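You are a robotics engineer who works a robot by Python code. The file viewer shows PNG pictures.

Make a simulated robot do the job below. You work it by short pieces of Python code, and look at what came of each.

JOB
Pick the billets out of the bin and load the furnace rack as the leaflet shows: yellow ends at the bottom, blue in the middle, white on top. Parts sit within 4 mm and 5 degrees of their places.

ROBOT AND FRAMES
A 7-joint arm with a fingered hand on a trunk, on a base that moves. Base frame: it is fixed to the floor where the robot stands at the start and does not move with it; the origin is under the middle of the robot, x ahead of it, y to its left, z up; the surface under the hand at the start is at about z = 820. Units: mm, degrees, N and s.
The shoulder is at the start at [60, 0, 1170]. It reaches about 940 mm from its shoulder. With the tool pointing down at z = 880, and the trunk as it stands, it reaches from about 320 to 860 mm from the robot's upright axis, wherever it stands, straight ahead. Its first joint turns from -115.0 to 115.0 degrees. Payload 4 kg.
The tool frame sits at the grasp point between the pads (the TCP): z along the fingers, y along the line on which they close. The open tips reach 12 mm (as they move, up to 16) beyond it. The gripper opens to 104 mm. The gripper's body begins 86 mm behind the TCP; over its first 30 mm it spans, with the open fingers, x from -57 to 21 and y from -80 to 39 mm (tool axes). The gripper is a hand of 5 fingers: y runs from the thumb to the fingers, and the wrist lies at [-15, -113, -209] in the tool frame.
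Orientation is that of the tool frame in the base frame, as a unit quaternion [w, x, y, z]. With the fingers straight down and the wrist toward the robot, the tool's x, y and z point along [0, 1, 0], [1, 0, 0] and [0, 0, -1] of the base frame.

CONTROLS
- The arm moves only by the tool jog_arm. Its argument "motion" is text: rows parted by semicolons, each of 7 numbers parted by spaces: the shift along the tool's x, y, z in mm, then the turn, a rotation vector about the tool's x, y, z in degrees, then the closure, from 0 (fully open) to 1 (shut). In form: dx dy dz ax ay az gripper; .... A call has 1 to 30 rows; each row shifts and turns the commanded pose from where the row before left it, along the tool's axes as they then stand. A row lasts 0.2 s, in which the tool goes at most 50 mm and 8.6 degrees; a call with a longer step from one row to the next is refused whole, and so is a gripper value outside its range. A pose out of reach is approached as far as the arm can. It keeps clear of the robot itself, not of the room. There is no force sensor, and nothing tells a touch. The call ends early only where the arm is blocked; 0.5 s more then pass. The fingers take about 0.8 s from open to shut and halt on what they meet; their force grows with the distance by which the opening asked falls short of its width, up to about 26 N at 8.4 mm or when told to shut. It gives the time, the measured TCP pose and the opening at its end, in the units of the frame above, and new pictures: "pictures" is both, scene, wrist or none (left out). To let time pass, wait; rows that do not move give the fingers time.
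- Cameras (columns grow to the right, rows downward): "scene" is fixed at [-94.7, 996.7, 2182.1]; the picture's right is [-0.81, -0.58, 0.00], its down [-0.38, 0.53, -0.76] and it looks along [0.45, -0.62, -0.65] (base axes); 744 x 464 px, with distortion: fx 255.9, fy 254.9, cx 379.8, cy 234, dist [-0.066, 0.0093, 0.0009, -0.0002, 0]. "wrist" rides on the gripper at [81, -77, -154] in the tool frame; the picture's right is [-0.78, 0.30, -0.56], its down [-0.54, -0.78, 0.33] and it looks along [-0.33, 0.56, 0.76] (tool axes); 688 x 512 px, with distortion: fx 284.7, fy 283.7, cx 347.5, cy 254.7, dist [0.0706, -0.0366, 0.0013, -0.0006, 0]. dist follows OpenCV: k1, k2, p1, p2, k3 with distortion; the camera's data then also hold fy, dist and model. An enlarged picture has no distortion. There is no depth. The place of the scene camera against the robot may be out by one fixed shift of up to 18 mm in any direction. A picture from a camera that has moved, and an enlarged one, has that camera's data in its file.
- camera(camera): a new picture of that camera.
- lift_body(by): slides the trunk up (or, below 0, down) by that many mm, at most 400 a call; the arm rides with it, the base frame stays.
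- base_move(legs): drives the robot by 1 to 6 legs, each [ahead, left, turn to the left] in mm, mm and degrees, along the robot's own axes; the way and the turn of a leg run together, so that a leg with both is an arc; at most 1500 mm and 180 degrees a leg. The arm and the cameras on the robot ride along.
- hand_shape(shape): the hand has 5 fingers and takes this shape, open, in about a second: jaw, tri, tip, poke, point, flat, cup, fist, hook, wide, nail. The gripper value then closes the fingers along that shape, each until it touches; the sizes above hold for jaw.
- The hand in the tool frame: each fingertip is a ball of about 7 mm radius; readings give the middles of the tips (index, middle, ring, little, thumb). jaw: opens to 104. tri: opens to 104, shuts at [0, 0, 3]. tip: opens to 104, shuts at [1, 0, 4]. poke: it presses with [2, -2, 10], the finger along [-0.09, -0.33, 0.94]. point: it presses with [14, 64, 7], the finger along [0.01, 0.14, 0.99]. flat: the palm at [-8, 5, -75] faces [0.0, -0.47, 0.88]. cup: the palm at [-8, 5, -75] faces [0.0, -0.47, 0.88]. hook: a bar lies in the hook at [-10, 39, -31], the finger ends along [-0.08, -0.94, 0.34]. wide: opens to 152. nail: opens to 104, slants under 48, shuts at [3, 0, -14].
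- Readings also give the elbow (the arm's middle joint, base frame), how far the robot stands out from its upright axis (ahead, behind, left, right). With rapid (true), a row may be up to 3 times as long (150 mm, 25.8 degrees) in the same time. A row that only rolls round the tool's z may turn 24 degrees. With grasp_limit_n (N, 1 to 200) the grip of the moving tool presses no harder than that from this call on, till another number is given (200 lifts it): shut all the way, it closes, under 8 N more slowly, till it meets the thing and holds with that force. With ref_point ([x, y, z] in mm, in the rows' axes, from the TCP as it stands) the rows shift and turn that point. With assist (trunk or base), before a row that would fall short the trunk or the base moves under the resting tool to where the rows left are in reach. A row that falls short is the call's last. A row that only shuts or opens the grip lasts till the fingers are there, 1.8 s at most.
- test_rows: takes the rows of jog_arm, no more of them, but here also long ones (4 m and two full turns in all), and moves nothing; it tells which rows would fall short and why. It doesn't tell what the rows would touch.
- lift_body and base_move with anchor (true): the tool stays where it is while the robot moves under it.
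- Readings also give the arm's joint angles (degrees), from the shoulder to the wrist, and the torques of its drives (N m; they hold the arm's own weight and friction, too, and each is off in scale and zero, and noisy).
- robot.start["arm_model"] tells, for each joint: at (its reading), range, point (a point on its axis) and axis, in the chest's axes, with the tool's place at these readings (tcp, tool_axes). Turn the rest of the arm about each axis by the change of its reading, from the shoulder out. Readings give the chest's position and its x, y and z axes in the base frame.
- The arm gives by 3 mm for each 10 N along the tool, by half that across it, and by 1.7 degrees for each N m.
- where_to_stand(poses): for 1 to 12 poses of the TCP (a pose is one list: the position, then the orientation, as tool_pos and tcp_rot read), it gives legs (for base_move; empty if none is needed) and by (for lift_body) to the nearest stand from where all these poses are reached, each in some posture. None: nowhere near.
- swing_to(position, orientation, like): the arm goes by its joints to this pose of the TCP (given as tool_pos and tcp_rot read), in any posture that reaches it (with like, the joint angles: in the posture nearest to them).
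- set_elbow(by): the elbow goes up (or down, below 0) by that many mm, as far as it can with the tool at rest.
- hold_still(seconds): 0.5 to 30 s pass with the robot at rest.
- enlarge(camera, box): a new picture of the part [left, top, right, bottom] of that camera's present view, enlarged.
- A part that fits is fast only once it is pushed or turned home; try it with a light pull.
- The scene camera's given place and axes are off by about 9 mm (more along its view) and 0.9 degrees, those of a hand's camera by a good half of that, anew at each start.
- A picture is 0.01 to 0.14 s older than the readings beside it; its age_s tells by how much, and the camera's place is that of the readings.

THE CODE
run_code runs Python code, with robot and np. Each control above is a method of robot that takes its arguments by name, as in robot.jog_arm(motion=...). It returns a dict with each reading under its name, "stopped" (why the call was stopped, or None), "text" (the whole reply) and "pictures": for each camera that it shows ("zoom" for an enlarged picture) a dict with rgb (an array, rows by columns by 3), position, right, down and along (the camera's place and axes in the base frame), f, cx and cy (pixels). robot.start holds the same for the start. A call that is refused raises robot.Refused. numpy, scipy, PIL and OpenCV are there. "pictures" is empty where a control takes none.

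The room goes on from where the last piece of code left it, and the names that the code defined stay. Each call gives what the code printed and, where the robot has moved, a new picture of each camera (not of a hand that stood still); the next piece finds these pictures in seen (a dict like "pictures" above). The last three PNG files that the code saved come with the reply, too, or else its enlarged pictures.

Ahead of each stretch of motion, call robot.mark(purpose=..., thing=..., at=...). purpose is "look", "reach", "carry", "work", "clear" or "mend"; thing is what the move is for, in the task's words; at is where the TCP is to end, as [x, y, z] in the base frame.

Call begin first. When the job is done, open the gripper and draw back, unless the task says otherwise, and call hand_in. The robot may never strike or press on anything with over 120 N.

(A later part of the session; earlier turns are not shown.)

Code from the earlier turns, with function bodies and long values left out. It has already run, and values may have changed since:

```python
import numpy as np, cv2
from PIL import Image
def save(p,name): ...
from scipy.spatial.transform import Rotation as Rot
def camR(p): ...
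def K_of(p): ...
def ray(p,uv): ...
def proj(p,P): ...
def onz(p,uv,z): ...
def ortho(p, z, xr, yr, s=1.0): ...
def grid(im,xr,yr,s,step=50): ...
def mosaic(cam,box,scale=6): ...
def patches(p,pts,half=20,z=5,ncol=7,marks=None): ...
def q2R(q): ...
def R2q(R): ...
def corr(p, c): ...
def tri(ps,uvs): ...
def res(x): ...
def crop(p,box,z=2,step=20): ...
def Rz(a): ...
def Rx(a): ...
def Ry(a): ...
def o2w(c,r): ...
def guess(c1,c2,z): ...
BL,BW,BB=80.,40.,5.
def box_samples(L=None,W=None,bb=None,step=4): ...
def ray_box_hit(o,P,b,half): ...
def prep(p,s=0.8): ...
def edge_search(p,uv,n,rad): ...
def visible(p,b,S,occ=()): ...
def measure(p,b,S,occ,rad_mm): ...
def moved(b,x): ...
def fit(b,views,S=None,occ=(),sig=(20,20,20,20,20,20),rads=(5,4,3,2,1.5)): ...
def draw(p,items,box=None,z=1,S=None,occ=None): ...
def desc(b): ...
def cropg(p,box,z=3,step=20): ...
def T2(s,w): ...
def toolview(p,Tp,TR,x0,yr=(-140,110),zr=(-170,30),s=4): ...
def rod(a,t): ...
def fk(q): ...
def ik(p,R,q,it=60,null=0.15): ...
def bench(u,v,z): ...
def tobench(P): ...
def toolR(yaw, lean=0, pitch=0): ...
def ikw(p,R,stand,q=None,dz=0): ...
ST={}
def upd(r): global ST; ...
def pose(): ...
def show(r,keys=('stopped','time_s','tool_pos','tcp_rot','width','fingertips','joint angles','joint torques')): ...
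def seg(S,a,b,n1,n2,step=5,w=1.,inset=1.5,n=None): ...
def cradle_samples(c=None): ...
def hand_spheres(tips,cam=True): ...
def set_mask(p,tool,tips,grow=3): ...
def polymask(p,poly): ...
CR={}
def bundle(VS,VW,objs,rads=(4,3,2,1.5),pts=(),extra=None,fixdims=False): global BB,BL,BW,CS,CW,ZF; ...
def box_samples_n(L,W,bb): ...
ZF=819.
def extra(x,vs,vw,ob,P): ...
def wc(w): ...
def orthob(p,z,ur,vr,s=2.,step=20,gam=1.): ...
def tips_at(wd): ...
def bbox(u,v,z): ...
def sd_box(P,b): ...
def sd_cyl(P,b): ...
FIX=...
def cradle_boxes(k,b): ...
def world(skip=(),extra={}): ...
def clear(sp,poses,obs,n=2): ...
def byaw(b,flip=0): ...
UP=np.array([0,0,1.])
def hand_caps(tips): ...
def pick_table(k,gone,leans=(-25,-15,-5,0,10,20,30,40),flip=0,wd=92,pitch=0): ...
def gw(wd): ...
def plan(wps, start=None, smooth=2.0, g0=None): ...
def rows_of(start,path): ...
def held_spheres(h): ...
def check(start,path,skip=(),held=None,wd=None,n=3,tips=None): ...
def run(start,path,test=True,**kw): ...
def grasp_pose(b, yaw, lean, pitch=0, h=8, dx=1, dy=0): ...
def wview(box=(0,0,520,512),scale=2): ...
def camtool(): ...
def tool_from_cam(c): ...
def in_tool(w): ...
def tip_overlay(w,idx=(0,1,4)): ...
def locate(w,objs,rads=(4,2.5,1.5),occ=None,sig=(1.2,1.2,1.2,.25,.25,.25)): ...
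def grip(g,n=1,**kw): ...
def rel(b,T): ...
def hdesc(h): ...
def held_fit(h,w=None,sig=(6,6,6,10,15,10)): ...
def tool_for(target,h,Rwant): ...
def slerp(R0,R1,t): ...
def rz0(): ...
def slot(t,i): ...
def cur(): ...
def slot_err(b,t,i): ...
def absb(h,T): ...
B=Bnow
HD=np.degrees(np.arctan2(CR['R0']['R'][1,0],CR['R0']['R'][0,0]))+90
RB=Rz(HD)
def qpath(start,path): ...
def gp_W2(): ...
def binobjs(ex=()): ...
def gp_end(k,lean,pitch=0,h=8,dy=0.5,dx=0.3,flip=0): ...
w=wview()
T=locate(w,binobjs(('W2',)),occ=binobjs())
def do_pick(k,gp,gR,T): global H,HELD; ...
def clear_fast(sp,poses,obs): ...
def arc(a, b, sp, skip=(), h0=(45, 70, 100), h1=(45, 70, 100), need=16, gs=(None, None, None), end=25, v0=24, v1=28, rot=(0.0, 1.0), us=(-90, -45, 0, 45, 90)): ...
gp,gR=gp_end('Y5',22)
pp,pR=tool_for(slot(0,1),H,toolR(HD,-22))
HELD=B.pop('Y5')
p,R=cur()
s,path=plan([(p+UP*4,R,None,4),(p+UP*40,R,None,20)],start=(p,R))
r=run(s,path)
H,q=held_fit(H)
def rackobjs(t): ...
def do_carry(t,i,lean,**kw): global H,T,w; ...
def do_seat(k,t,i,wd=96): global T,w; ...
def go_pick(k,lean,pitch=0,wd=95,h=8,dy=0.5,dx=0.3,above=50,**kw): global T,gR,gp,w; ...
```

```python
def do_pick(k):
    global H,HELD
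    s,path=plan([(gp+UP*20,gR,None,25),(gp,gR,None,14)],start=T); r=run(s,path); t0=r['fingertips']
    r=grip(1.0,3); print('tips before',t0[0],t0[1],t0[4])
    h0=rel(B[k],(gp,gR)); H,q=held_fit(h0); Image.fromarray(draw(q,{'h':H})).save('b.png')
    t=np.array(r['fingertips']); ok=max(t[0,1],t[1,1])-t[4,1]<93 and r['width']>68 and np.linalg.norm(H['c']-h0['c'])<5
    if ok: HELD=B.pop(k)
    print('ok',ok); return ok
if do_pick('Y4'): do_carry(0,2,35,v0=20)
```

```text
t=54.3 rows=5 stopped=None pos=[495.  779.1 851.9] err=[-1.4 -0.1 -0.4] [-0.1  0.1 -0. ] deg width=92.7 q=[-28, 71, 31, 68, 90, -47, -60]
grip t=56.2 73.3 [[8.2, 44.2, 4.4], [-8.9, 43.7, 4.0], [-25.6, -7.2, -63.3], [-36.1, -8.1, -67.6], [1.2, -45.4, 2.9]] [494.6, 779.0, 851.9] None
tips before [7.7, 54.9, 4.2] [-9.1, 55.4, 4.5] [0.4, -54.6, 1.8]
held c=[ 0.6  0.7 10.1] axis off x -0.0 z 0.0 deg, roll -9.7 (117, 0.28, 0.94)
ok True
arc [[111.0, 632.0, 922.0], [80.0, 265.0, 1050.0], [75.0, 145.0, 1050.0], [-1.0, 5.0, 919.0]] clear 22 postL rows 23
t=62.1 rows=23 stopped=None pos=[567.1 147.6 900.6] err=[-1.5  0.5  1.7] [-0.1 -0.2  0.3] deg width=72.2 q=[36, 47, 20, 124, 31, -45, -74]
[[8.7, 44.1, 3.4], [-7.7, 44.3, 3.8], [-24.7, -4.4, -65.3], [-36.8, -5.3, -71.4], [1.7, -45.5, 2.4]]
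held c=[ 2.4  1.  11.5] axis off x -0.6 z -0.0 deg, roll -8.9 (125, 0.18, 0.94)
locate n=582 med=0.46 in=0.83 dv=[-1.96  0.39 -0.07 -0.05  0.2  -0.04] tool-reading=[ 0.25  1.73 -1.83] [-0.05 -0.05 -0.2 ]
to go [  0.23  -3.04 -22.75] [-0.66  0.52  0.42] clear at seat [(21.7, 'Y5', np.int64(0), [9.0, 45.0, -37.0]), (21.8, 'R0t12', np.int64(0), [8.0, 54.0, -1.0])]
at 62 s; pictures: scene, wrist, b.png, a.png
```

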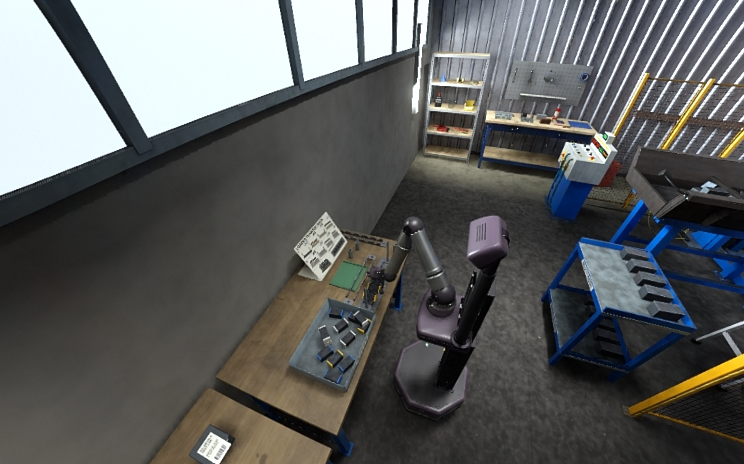

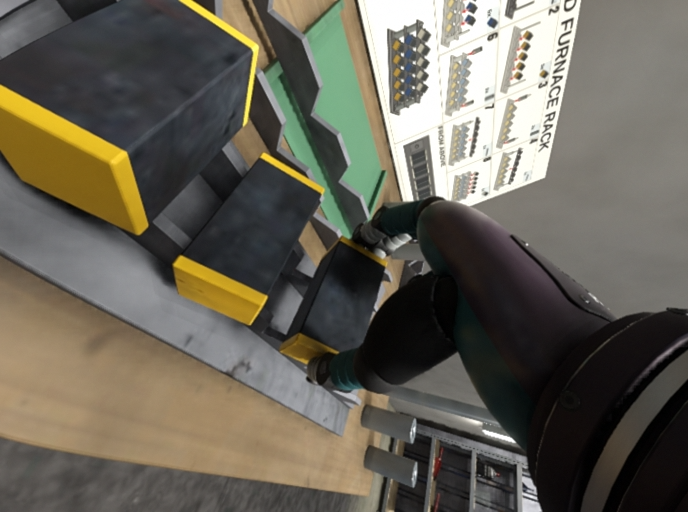

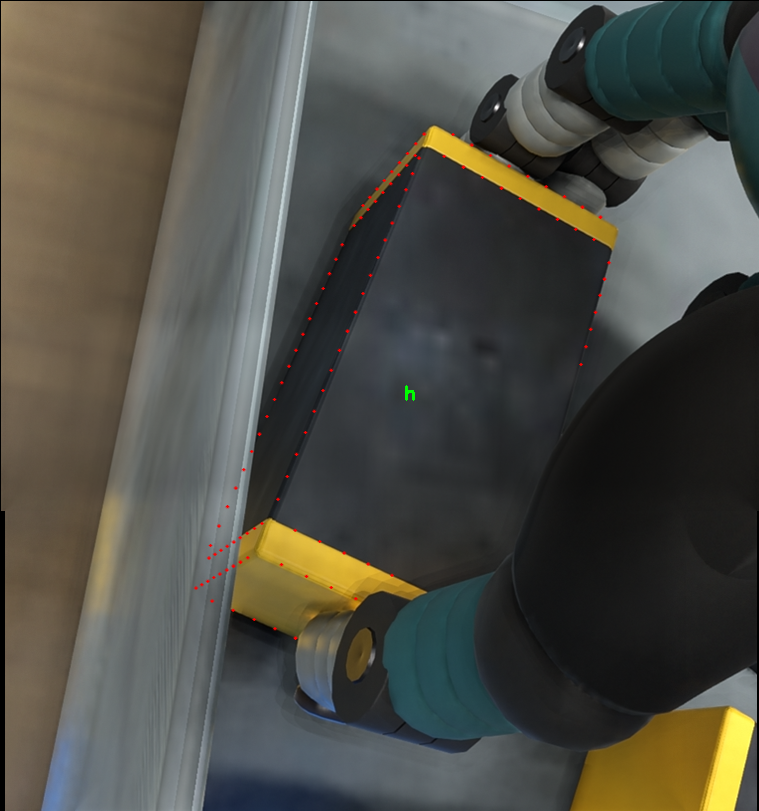

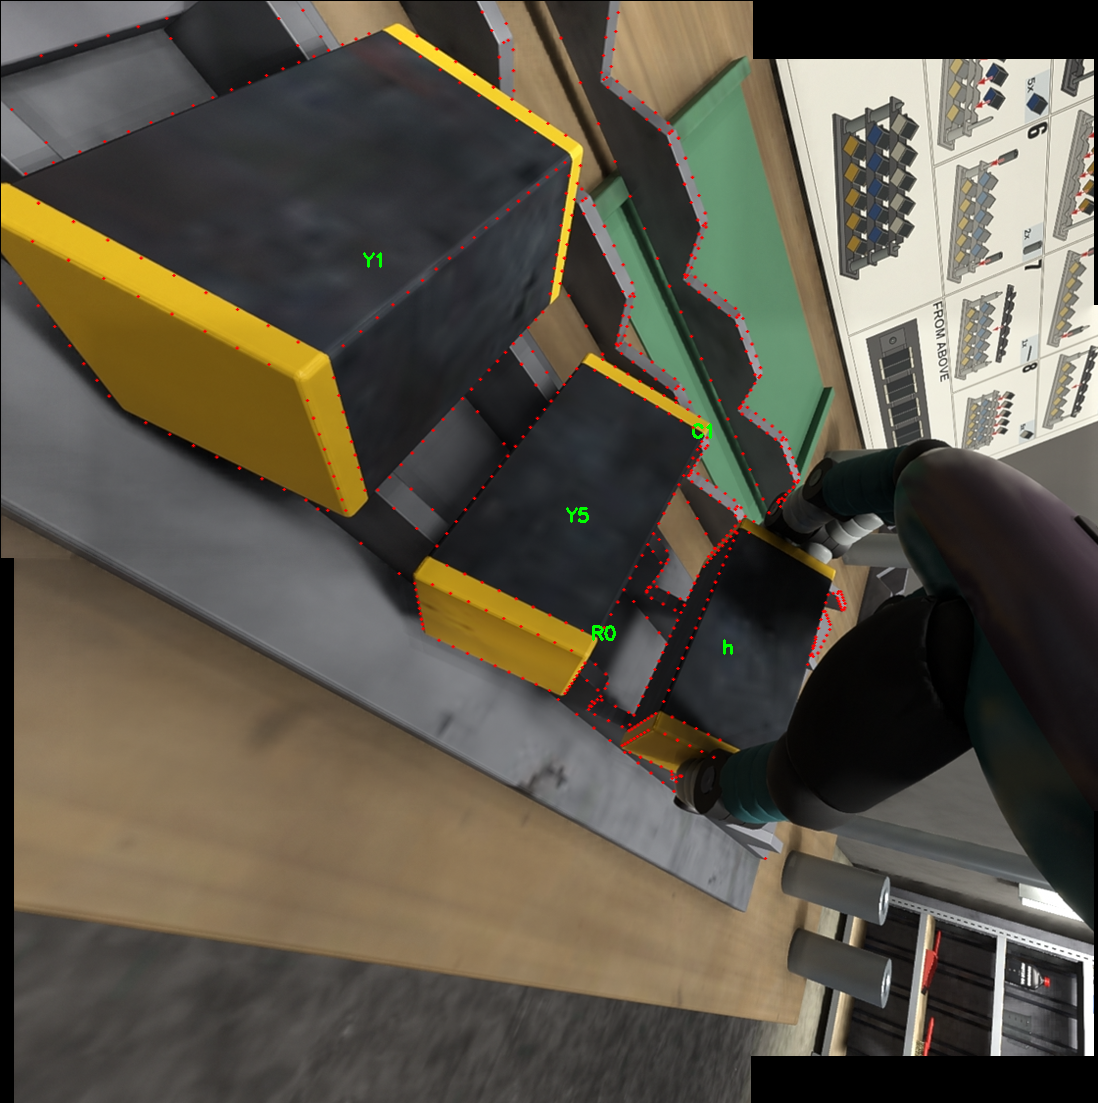

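```python
do_seat('Y4',0,2)
keep=dict(B['W1'])
later=[('Y3',7,0,92),('Y2',-8,0,92),('B3',10,0,95),('B5',-8,0,95),('B4',-10,0,95),('B1',22,12,93),('B2',28,8,93)]
def later_clear(cand):
    B['W1']=cand; out=[]
    for k,l,pt,wd in later:
        g,R=gp_end(k,l,pt); out.append(clear(hand_spheres(tips_at(wd)),[(g+UP*z,R) for z in (0,10,20,35,60)],{'W1':cand},1)[0][0])
    B['W1']=keep; return out
for n,c in [('on W4',dict(c=B['W4']['c']+UP*40,R=B['W4']['R'])),('on W5',dict(c=B['W5']['c']+UP*40,R=B['W5']['R'])),('far left',dict(c=bench(160,625,ZF+20),R=Rz(HD))),('far left2',dict(c=bench(172,615,ZF+20),R=Rz(HD+50))),('left',dict(c=bench(125,640,ZF+20),R=Rz(HD-5)))]:
    print(n,later_clear(c))
for pt in (-5,0,5):
    for dx in (0,3): 
        g,R=gp_end('Y3',7,pt,dx=dx); print(pt,dx,clear(hand_spheres(tips_at(92)),[(g+UP*z,R) for z in (0,10,20,35,60,90)],world(skip=('W1','Y3','floor','table')),4))
```

```text
t=63.4 rows=5 stopped=None pos=[567.8 144.8 878.1] err=[-0.6 -1.7  3.1] [-0.  -0.1  0.1] deg width=72.2 q=[36, 51, 19, 122, 28, -48, -73]
grip t=65.0 96.5 [[8.8, 55.1, 4.7], [-9.1, 56.1, 2.9], [-25.3, -7.9, -56.0], [-37.3, -8.2, -61.6], [0.1, -57.4, 2.5]] [570.3, 142.8, 877.6] None
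locate n=462 med=0.49 in=0.80 dv=[-2.87 -0.62 -1.15 -0.09  0.15  0.03] tool-reading=[-2.51  2.92 -2.83] [ 0.03 -0.06 -0.09]
held c=[2.3 1.  9.9] axis off x -0.8 z 0.1 deg, roll -9.4 (105, 0.23, 0.9)
SEATED Y4 off (u,v,z)=[-0.8  0.3  0.2] turn=[-0.7 -0.2 -0. ]
on W4 [3.5, 19.0, 33.5, 96.4, 47.0, 20.0, 28.4]
on W5 [37.9, 78.7, 74.1, 160.5, 114.1, 2.4, -6.9]
far left [249.5, 44.0, -0.3, 45.9, 94.6, 189.6, 206.1]
far left2 [248.9, 47.4, -7.2, 62.0, 101.6, 187.4, 209.7]
left [248.1, 15.3, 14.0, 9.9, 69.5, 192.0, 194.0]
-5 0 [(4.3, 'W4', np.int64(0), [-10.0, 60.0, -17.0]), (6.2, 'wR', np.int64(0), [-0.0, -54.0, -2.0]), (10.0, 'wN', np.int64(0), [-0.0, -28.0, -57.0]), (23.3, 'B2', np.int64(0), [-26.0, 4.0, -35.0])]
-5 3 [(4.8, 'W4', np.int64(0), [-10.0, 60.0, -17.0]), (6.7, 'wR', np.int64(0), [-0.0, -54.0, -2.0]), (7.1, 'wN', np.int64(0), [-0.0, -28.0, -57.0]), (24.3, 'B2', np.int64(0), [-26.0, 4.0, -35.0])]
0 0 [(4.8, 'wR', np.int64(0), [-0.0, -54.0, -2.0]), (8.1, 'W4', np.int64(0), [-10.0, 59.0, -13.0]), (8.4, 'wN', np.int64(0), [-0.0, -28.0, -57.0]), (23.1, 'B2', np.int64(0), [-26.0, 4.0, -35.0])]
0 3 [(5.5, 'wN', np.int64(0), [-0.0, -28.0, -57.0]), (5.5, 'wR', np.int64(0), [-0.0, -54.0, -2.0]), (8.5, 'W4', np.int64(0), [-10.0, 59.0, -13.0]), (24.1, 'B2', np.int64(0), [-26.0, 4.0, -35.0])]
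5 0 [(3.9, 'wR', np.int64(0), [-0.0, -54.0, -2.0]), (6.8, 'wN', np.int64(0), [-0.0, -25.0, -65.0]), (11.6, 'W4', np.int64(0), [-10.0, 58.0, -9.0]), (21.4, 'postL', np.int64(0), [-15.0, -97.0, -188.0])]
5 3 [(4.0, 'wN', np.int64(0), [-0.0, -25.0, -65.0]), (4.6, 'wR', np.int64(0), [-0.0, -54.0, -2.0]), (12.0, 'W4', np.int64(0), [-10.0, 58.0, -9.0]), (23.8, 'B2', np.int64(0), [-26.0, 10.0, -34.0])]
at 65 s; pictures: scene, wrist, a.png
```

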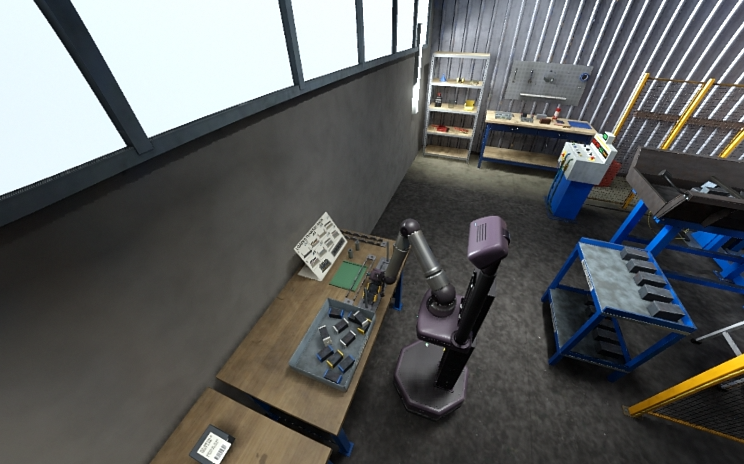

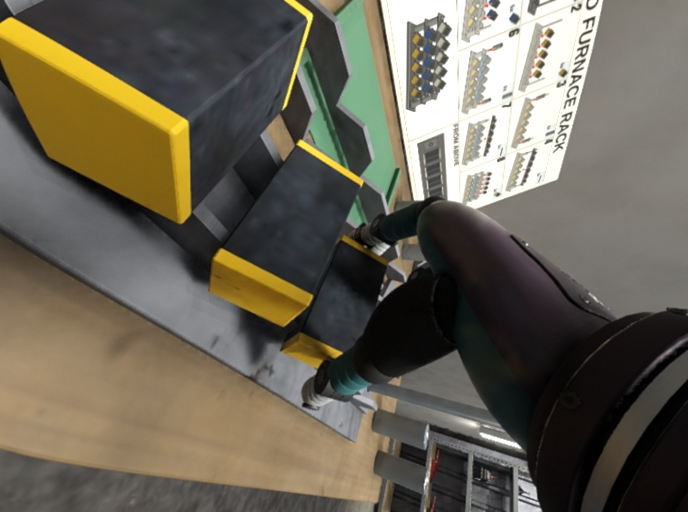

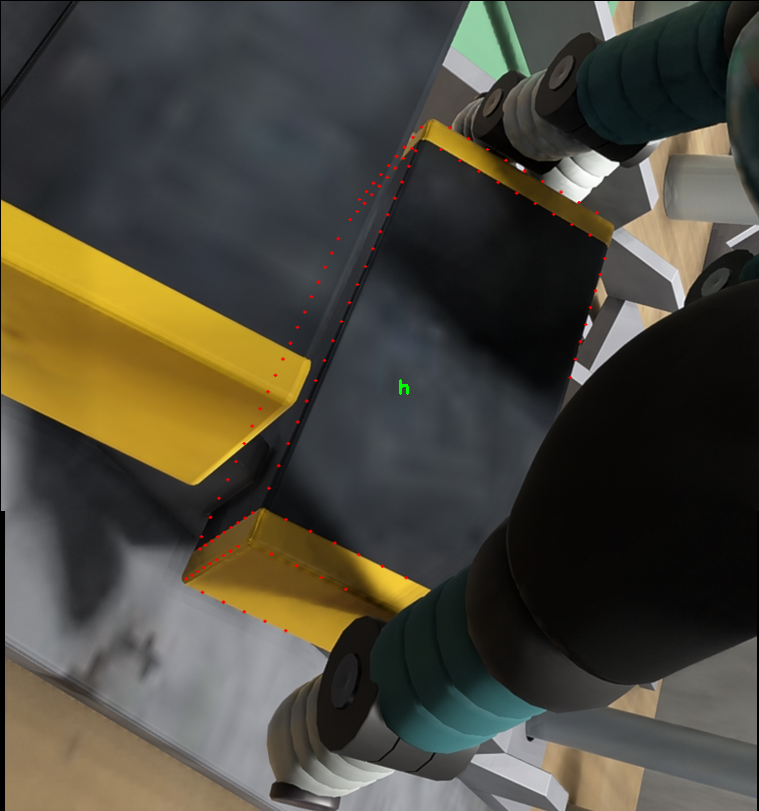

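```python
tgt=dict(c=B['W4']['c']+UP*40+B['W4']['R'][:,0]*np.sign(B['W4']['R'][1,0])*4,R=Rz(-8))
print(later_clear(tgt))
go_pick('W1',8,wd=95,h0=(75,100,130))
```

```text
[28.2, 32.3, 50.3, 105.9, 44.8, 20.0, 24.4]
arc [[-2.0, 4.0, 950.0], [-7.0, 145.0, 1025.0], [-7.0, 265.0, 1025.0], [-11.0, 318.0, 957.0]] clear 20 postL rows 14
[(3.8, 'Y4', 0, [8.0, 53.0, -10.0]), (20.2, 'postL', 10, [-27.0, 28.0, -32.0]), (22.5, 'R0t12', 0, [8.0, 54.0, -1.0])]
t=68.8 rows=14 stopped=None pos=[471.5 443.7 944. ] err=[2.  0.2 2.1] [-0.1 -0.  -0.2] deg width=96.4 q=[-1, 38, 32, 119, 93, -51, -57]
locate n=1001 med=0.43 in=0.88 dv=[ 0.13 -0.48  0.58 -0.03 -0.1  -0.01] tool-reading=[ 0.21 -0.04 -0.2 ] [0.19 0.03 0.1 ]
W1 refit moved [-0.1  0.1  0.3] (160, 0.22, 0.99)
clear [(3.4, 'W1', np.int64(0), [-0.0, -53.0, -13.0]), (9.1, 'wN', np.int64(0), [-0.0, -56.0, -2.0]), (10.3, 'wR', np.int64(0), [-10.0, 60.0, -13.0]), (19.5, 'B2', np.int64(0), [8.0, 55.0, 3.0])]
at 69 s; pictures: scene, wrist, b.png
```

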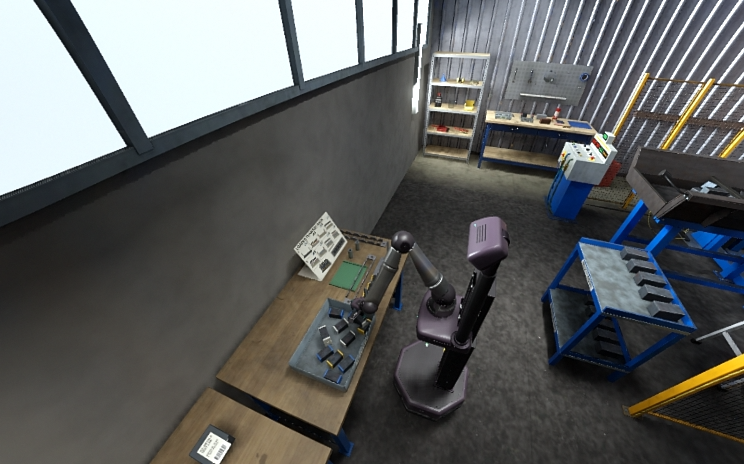

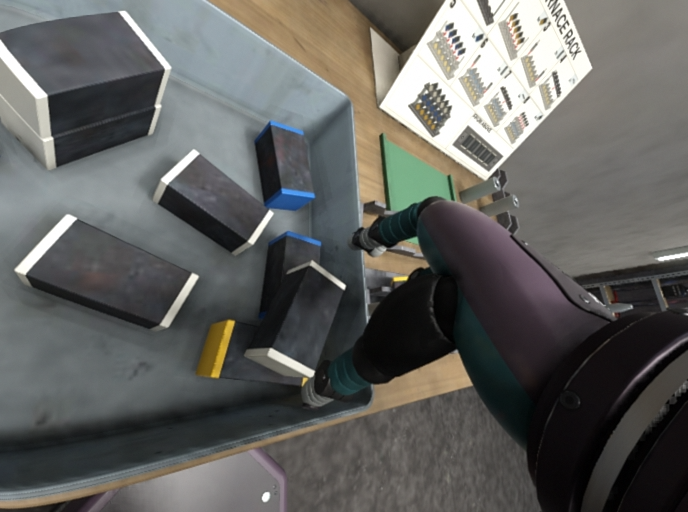

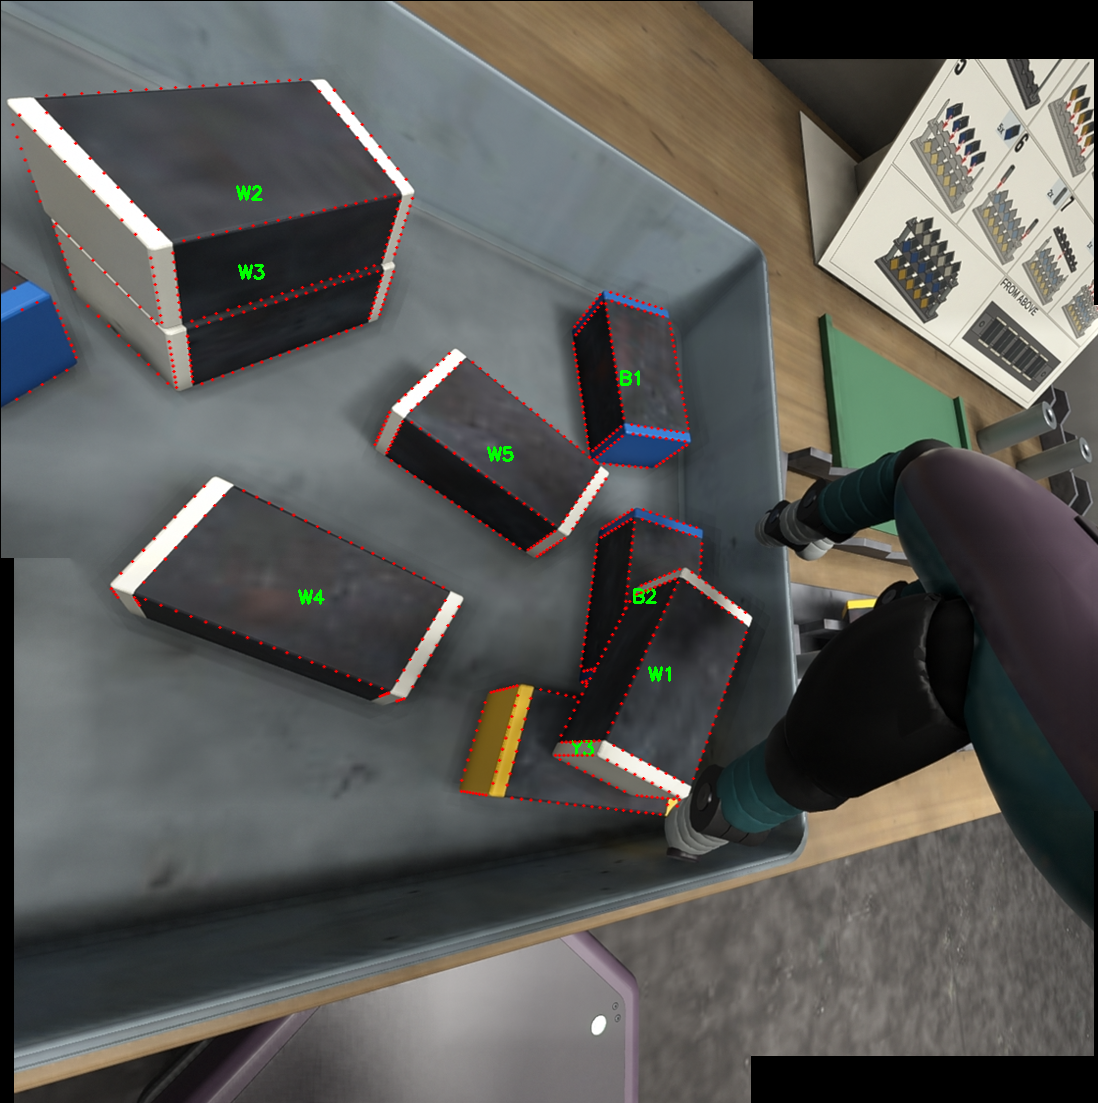

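```python
if do_pick('W1'):
    tgt['R']=Rz(0)
    Hs=dict(H); Hs['c']=H['c']+[0.3,0,0.8]
    pp,pR=tool_for(tgt,Hs,toolR(0,8)); p,R=gp,gR
    robot.mark(purpose='carry',thing='white billet, set aside in the bin',at=pp.tolist())
    s,path=plan([(p+UP*28,R,None,16),(pp+UP*28,pR,None,36),(pp+UP*8,pR,None,14),(pp-UP*0.5,pR,None,6)],start=(p,R))
    print(check(s,path[1:-3],held=held_spheres(H),wd=80,n=4))
    r=run(s,path); H,q=held_fit(H); w=wview(); T=locate(w,binobjs(),occ={**binobjs(),'h':absb(H,pose())}); b=absb(H,T); print(desc(b),tgt['c'],r['joint torques'])
```

```text
t=70.3 rows=5 stopped=None pos=[469.2 441.3 894.3] err=[-0.3 -2.2  2.4] [-0.1  0.1 -0.1] deg width=96.4 q=[-4, 46, 28, 118, 84, -52, -48]
grip t=72.0 78.6 [[7.5, 49.3, 6.4], [-8.4, 44.3, 3.7], [-25.1, -7.6, -61.7], [-35.9, -7.9, -67.4], [-0.5, -43.3, 3.7]] [467.5, 442.4, 892.8] None
tips before [9.0, 52.9, 5.1] [-9.1, 56.1, 2.9] [0.1, -57.4, 2.5]
held c=[ 0.5  1.3 10.7] axis off x 0.1 z -0.3 deg, roll 8.1 (118, 0.27, 0.91)
ok True
[(7.4, 'Y3', 0, [-14.0, -36.0, 30.0]), (7.7, 'B2', 0, [-14.0, 11.0, 30.0]), (14.4, 'wR', 0, [-10.0, 53.0, -9.0]), (15.8, 'wN', 0, [-0.0, -48.0, -2.0])]
t=74.4 rows=10 stopped=None pos=[461.8 562.8 894.1] err=[-0.5 -2.9  1.7] [-0.2 -0.  -0.1] deg width=78.0 q=[-14, 52, 32, 104, 90, -55, -60]
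held c=[ 0.7  1.5 11.6] axis off x 0.1 z -0.4 deg, roll 8.3 (119, 0.32, 0.9)
locate n=805 med=0.36 in=0.85 dv=[ 0.37  0.13 -0.86  0.01 -0.01  0.02] tool-reading=[ 0.79  1.45 -0.9 ] [-0.01  0.05  0.03]
c=[464.  563.3 881.6] yaw=-0.0 pitch=-0.0 roll=-0.0 [463.5  564.86 881.4 ] [0.74, -20.06, 2.99, -5.98, -1.0, -1.01, -0.01]
at 74 s; pictures: scene, wrist, b.png
```

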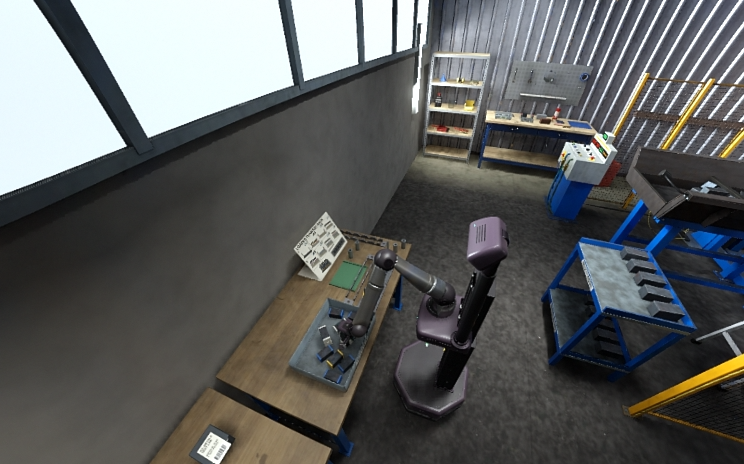

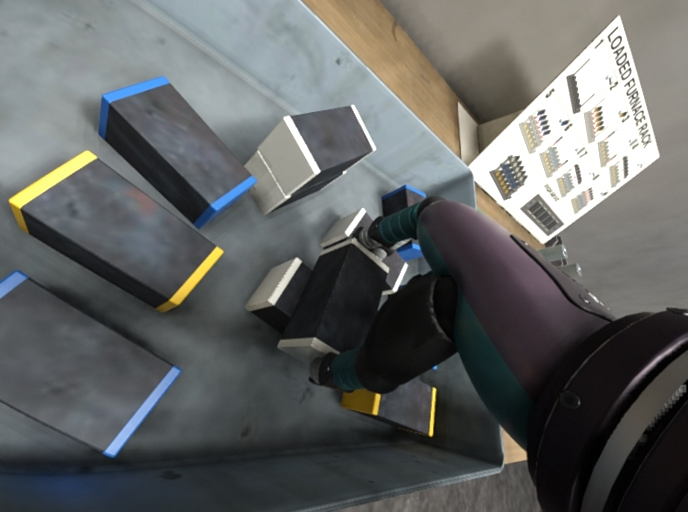

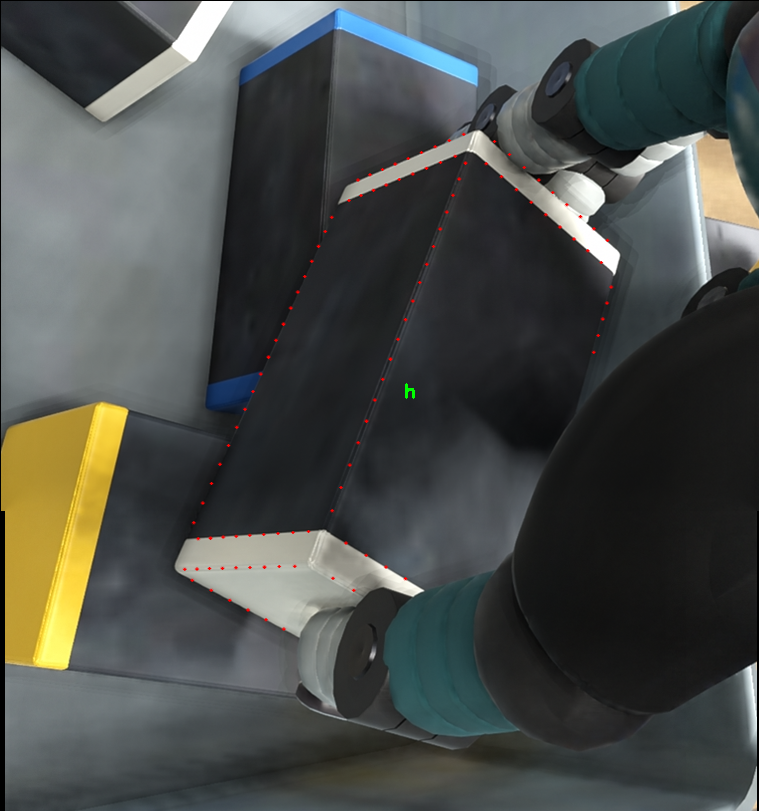

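```python
robot.mark(purpose='clear',thing='white billet, set aside in the bin',at=T[0].tolist())
r=grip(gw(96),2); B['W1']=b; T=(T[0]-UP*0.3,T[1])
gp,gR=gp_end('Y3',7,0,h=10,dy=0.8,dx=0.3)
s,path=arc(T,(gp,gR),hand_spheres(tips_at(96)),gs=(None,gw(91.5),gw(91.5)),end=55,v0=28,v1=32,h0=(45,70),h1=(85,110,140))
print(check(s,path,wd=94,n=5)); Q=qpath(s,path); print(Q[::2])
c=np.array(ST['chest position']); A=np.array(ST['chest axes']).T
def arm_clear(Q):
    out=[]
    for q in Q:
        pts=fk(q[:7])[2]@A.T+c; P=np.linspace(pts[3],pts[5],12); out.append(min((sd_cyl(P,FIX[k])-42).min() for k in('postL','postR')))
    return np.round(out)
print(arm_clear(Q)); print(arm_clear(qpath(s,path+[(gp,gR,0)]))[-1])
print(robot.test_rows(motion='; '.join(rows_of(s,path+[(gp,gR,path[-1][2])])))['text'])
```

```text
grip t=76.0 95.2 [[9.0, 54.9, 3.8], [-8.8, 55.7, 4.5], [-24.6, -6.2, -54.4], [-35.6, -7.6, -62.6], [-1.3, -57.2, 3.0]] [462.5, 563.2, 892.1] None
arc [[17.0, 435.0, 938.0], [-41.0, 332.0, 939.0]] clear 25 W1 rows 17
[(2.8, 'W1', 0, [8.0, 52.0, -10.0]), (5.3, 'wR', 16, [-0.0, -56.0, -2.0]), (17.2, 'wN', 16, [-0.0, -56.0, -2.0]), (28.6, 'W5', 0, [-10.0, 56.0, 4.0]), (37.7, 'W4', 0, [8.0, 54.0, 3.0])]
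[[-14  52  32 104  90 -56 -61   0]
 [-12  46  35 107  92 -54 -66   0]
 [ -7  42  34 114  81 -44 -70   0]
 [  0  39  34 120  66 -32 -71   0]
 [  9  37  35 124  47 -22 -71   0]
 [ 21  39  41 125  28 -12 -73   0]
 [ 33  43  47 124  14  -1 -80   0]
 [ 39  48  50 122   5   9 -87   0]
 [ 39  52  49 121   1   9 -89   0]]
[238. 246. 256. 242. 226. 211. 191. 174. 160. 147. 135. 122. 111. 102.  91.  76.  74.]
35.0
every row is in reach
fingertips at the last pose, as now bent (base frame): [[423.0, 502.0, 849.0], [441.0, 504.0, 851.0], [455.0, 442.0, 911.0], [465.0, 442.0, 920.0], [441.0, 391.0, 852.0]]
at 76 s; pictures: scene, wrist
```

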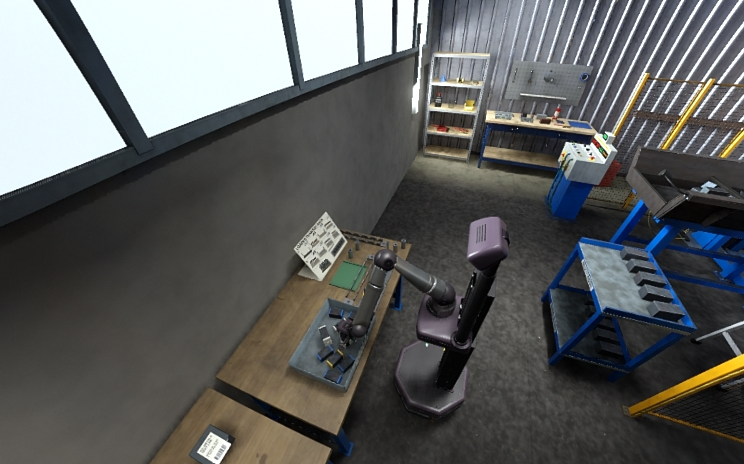

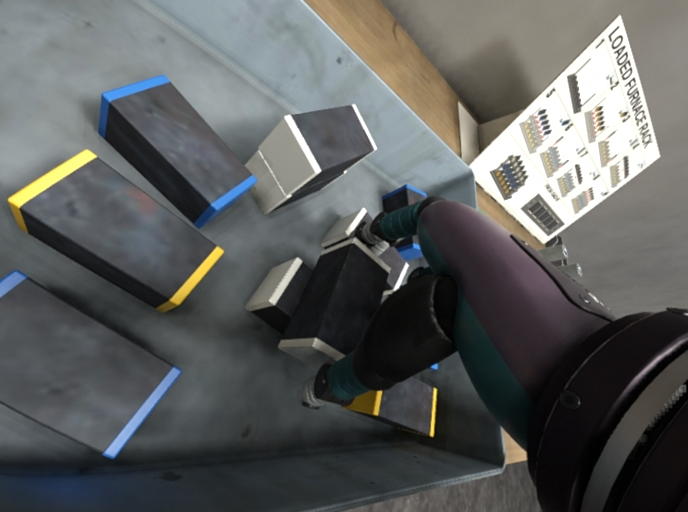

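```python
go_pick('Y3',7,wd=91.5,h=10,dy=0.8,above=70,h0=(45,70),h1=(80,100))
w2=wc(w); im=crop(w2,[500,500,1100,1100],1.6)
for seg_ in (((-78,264.5),(100,264.5)),((-78,264.5),(-78,450)),((-82,260),(100,260))):
    for z in (ZF,906):
        for u in proj(w2,np.linspace(bench(*seg_[0],z),bench(*seg_[1],z),60)):
            x=(u-[500,500])*1.6
            if abs(x).max()<3000: cv2.circle(im,(int(x[0]),int(x[1])),1,(255,0,0),-1)
Image.fromarray(im).save('a.png')
```

```text
arc [[17.0, 435.0, 938.0], [-41.0, 332.0, 934.0]] clear 23 W1 rows 17
[(3.5, 'W1', 0, [8.0, 53.0, -10.0]), (13.7, 'wR', 16, [-0.0, -56.0, 2.0]), (23.3, 'wN', 16, [-0.0, -56.0, 2.0])]
t=80.0 rows=17 stopped=None pos=[436.3 446.8 925.2] err=[-0.  -1.2  0.9] [-0.   0.1 -0. ] deg width=94.5 q=[40, 49, 49, 121, 7, 11, -93]
locate n=816 med=0.41 in=0.82 dv=[-0.9   0.6  -0.72 -0.   -0.11  0.07] tool-reading=[ 0.52 -1.69 -2.07] [-0.04  0.14  0.08]
Y3 refit moved [-0.  -0.1  0.1] (83, 0.2, 0.94)
clear [(2.5, 'Y3', np.int64(0), [-0.0, -51.0, -13.0]), (5.5, 'wR', np.int64(0), [-0.0, -54.0, -2.0]), (8.3, 'wN', np.int64(0), [-0.0, -28.0, -57.0]), (8.8, 'W4', np.int64(0), [-10.0, 59.0, -13.0])]
at 80 s; pictures: scene, wrist, b.png, a.png
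```

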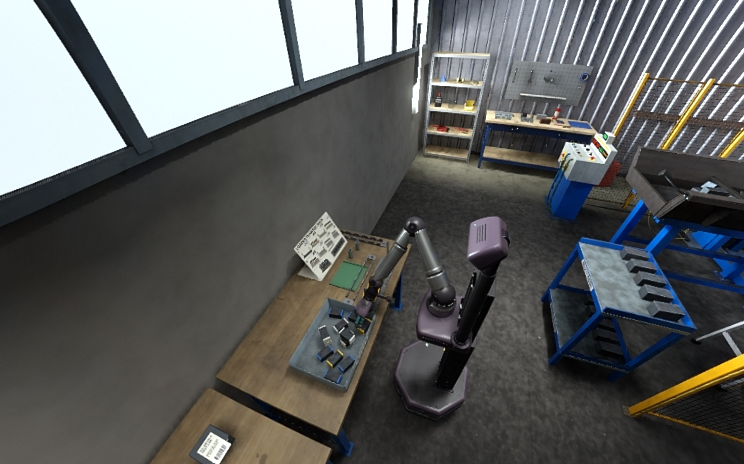

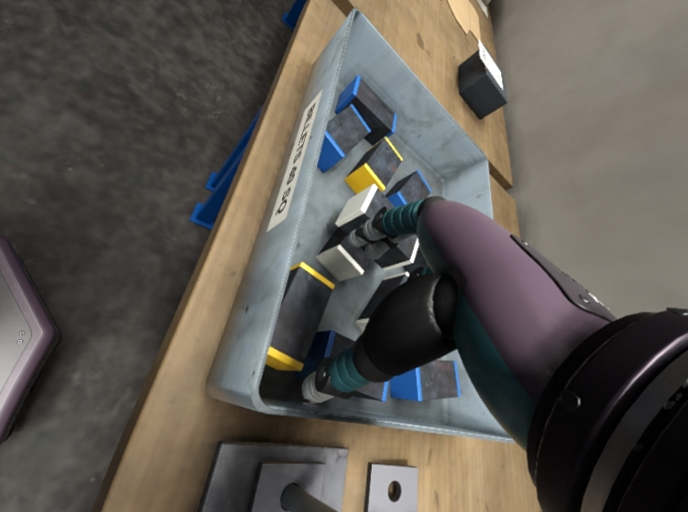

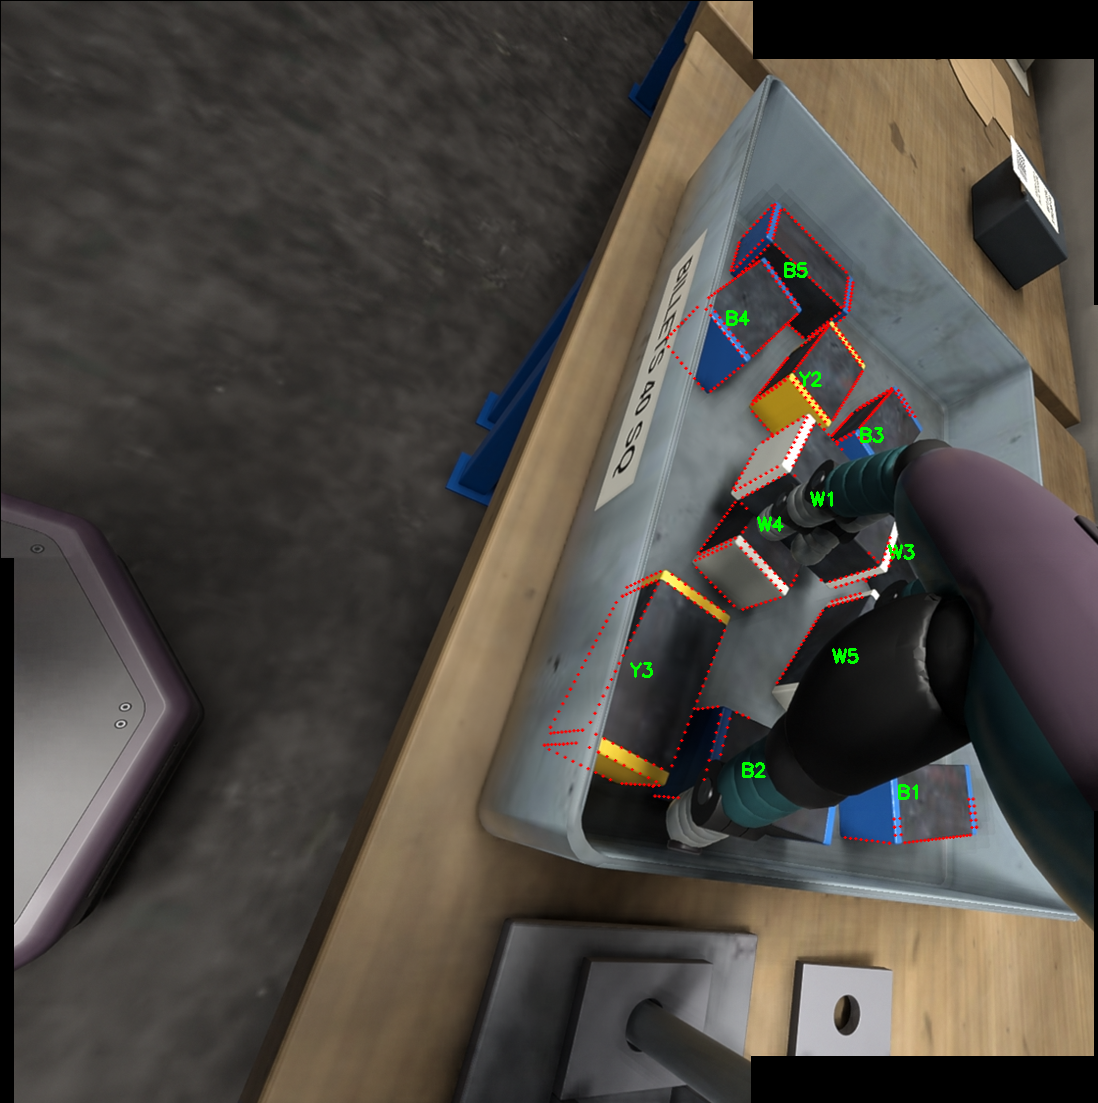

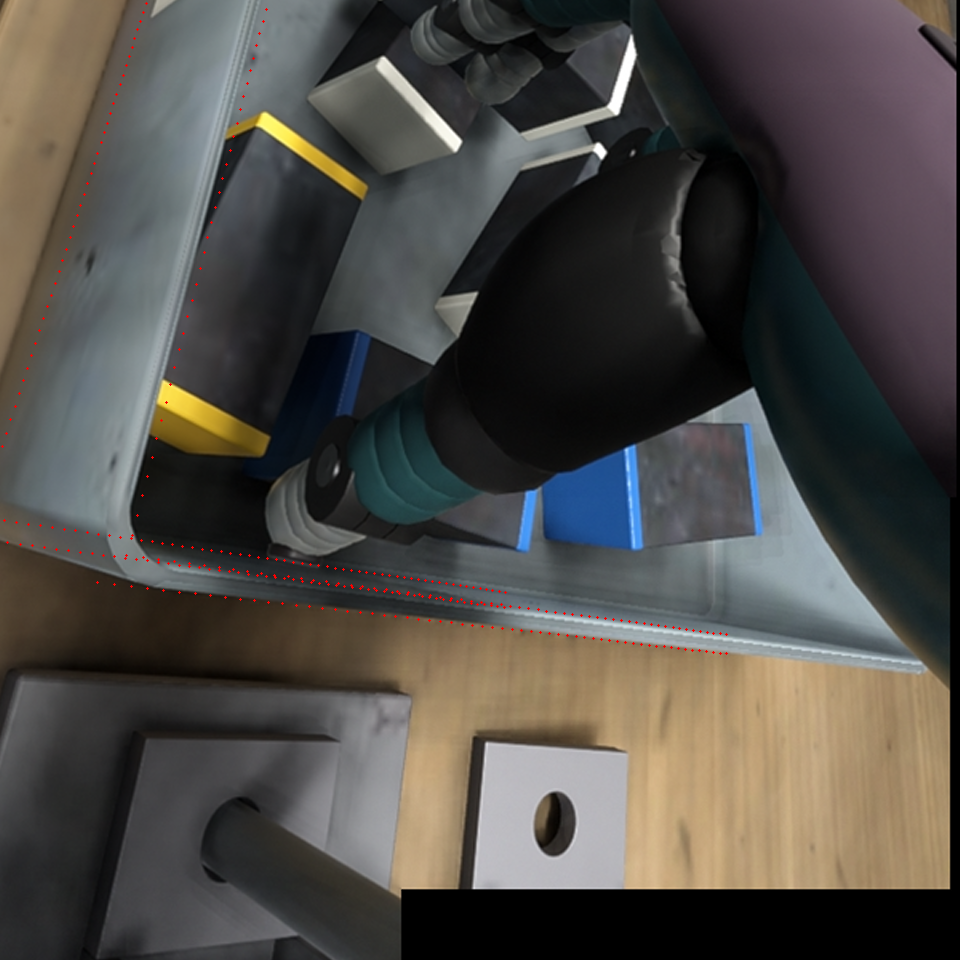

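```python
Hn=rel(B['Y3'],(gp,gR))
for l in (-38,52):
    pp,pR=tool_for(slot(0,3),Hn,toolR(HD,l)); print(l,clear(hand_spheres(tips_at(96)),[(pp+UP*z,pR) for z in (0,10,30,60)],world(),3))
pp,pR=tool_for(slot(0,3),Hn,toolR(HD,-38)); print(ikw(pp,pR,(54,209,16.7)))
ok=do_pick('Y3')
```

```text
-38 [(10.8, 'postR', np.int64(0), [-40.0, -14.0, -103.0]), (15.0, 'R0t14', np.int64(0), [-44.0, 28.0, -38.0]), (21.1, 'R0u14', np.int64(0), [-44.0, 28.0, -38.0])]
52 [(1.3, 'Y4', np.int64(0), [10.0, 35.0, -63.0]), (20.4, 'R0t13', np.int64(0), [8.0, 53.0, -6.0]), (21.8, 'Y1', np.int64(0), [84.0, -82.0, -161.0])]
(array([ 71.82,  69.71,  26.76,  77.57,  33.87,  49.68, -72.21]), np.float64(2.7875993470886187e-13))
t=82.2 rows=6 stopped=None pos=[435.4 449.1 854.8] err=[-0.9  1.1  0.5] [ 0.2 -0.2 -0. ] deg width=94.8 q=[36, 61, 44, 119, 2, 2, -96]
grip t=84.0 76.0 [[9.1, 40.8, 4.2], [-8.6, 41.0, 4.3], [-25.5, -6.8, -61.7], [-35.9, -7.3, -66.8], [1.0, -47.6, 3.1]] [435.3, 451.2, 855.8] None
tips before [9.5, 54.2, 4.4] [-9.1, 53.9, 3.4] [0.1, -55.2, 3.3]
held c=[ 2.2 -5.7  8.9] axis off x 6.2 z -11.1 deg, roll 25.6 (36, 0.91, 0.53)
ok False
at 84 s; pictures: scene, wrist, b.png
```

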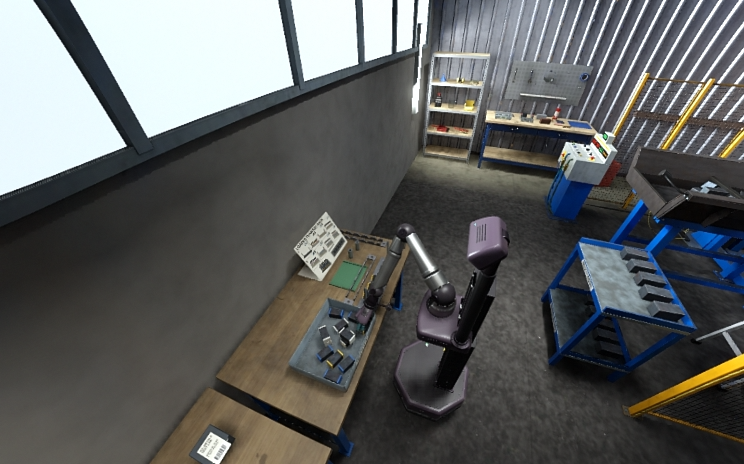

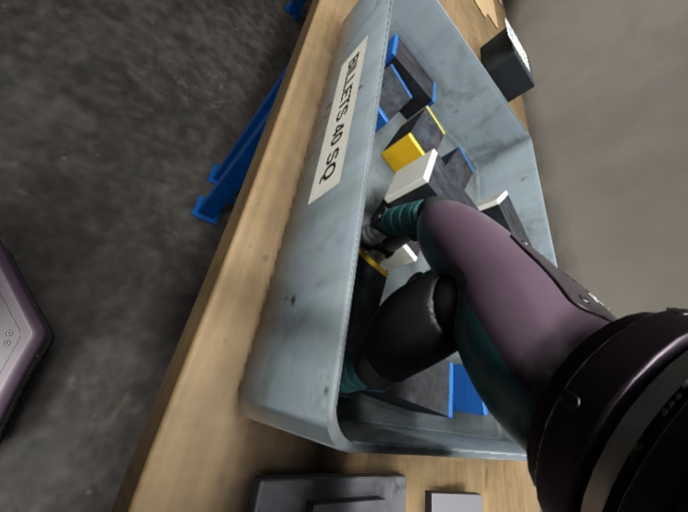

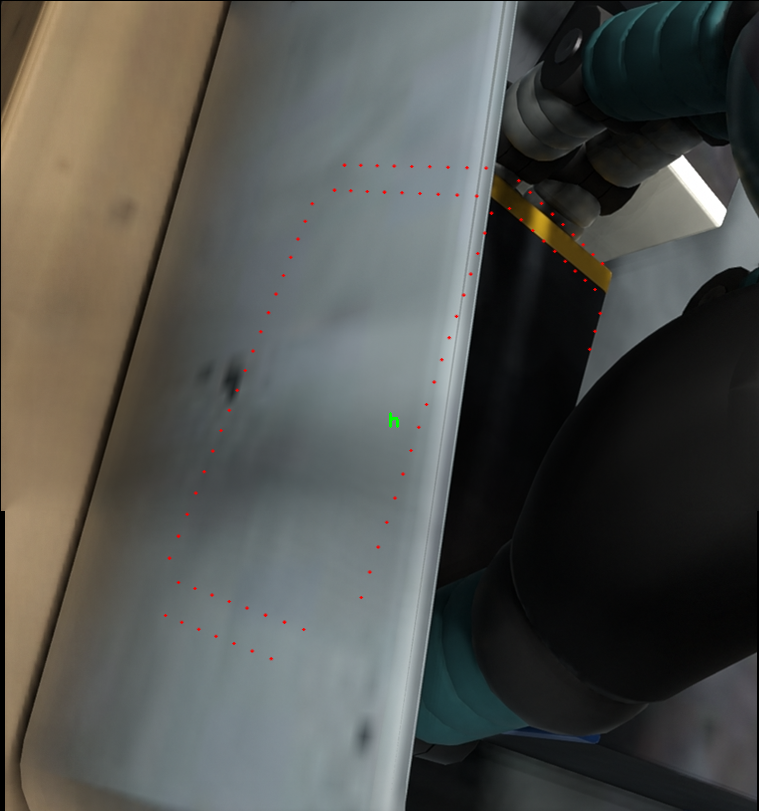

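```python
H=rel(B['Y3'],(gp,gR)); H['c']=H['c']+[0,-1,0]; HELD=B.pop('Y3')
robot.mark(purpose='carry',thing='yellow billet',at=pp.tolist())
p,R=cur(); s,path=plan([(p+UP*15,R,None,14),(p+UP*85+RB@[3,5,0],R,None,30)],start=(p,R)); r=run(s,path); print(r['fingertips'])
H,q=held_fit(H); Image.fromarray(draw(q,{'h':H})).save('b.png')
```

```text
t=85.8 rows=6 stopped=None pos=[436.1 456.4 940.3] err=[-1.3  1.7  0.5] [ 0.1  0.1 -0. ] deg width=76.1 q=[39, 46, 50, 121, 9, 12, -92]
[[9.1, 40.8, 4.2], [-7.6, 40.9, 3.4], [-24.7, -3.7, -65.3], [-37.7, -5.9, -69.6], [1.0, -47.6, 3.1]]
held c=[-0.2 -2.1 13.5] axis off x -0.1 z 0.4 deg, roll 7.2 (114, 0.21, 0.96)
at 86 s; pictures: scene, wrist, b.png
```

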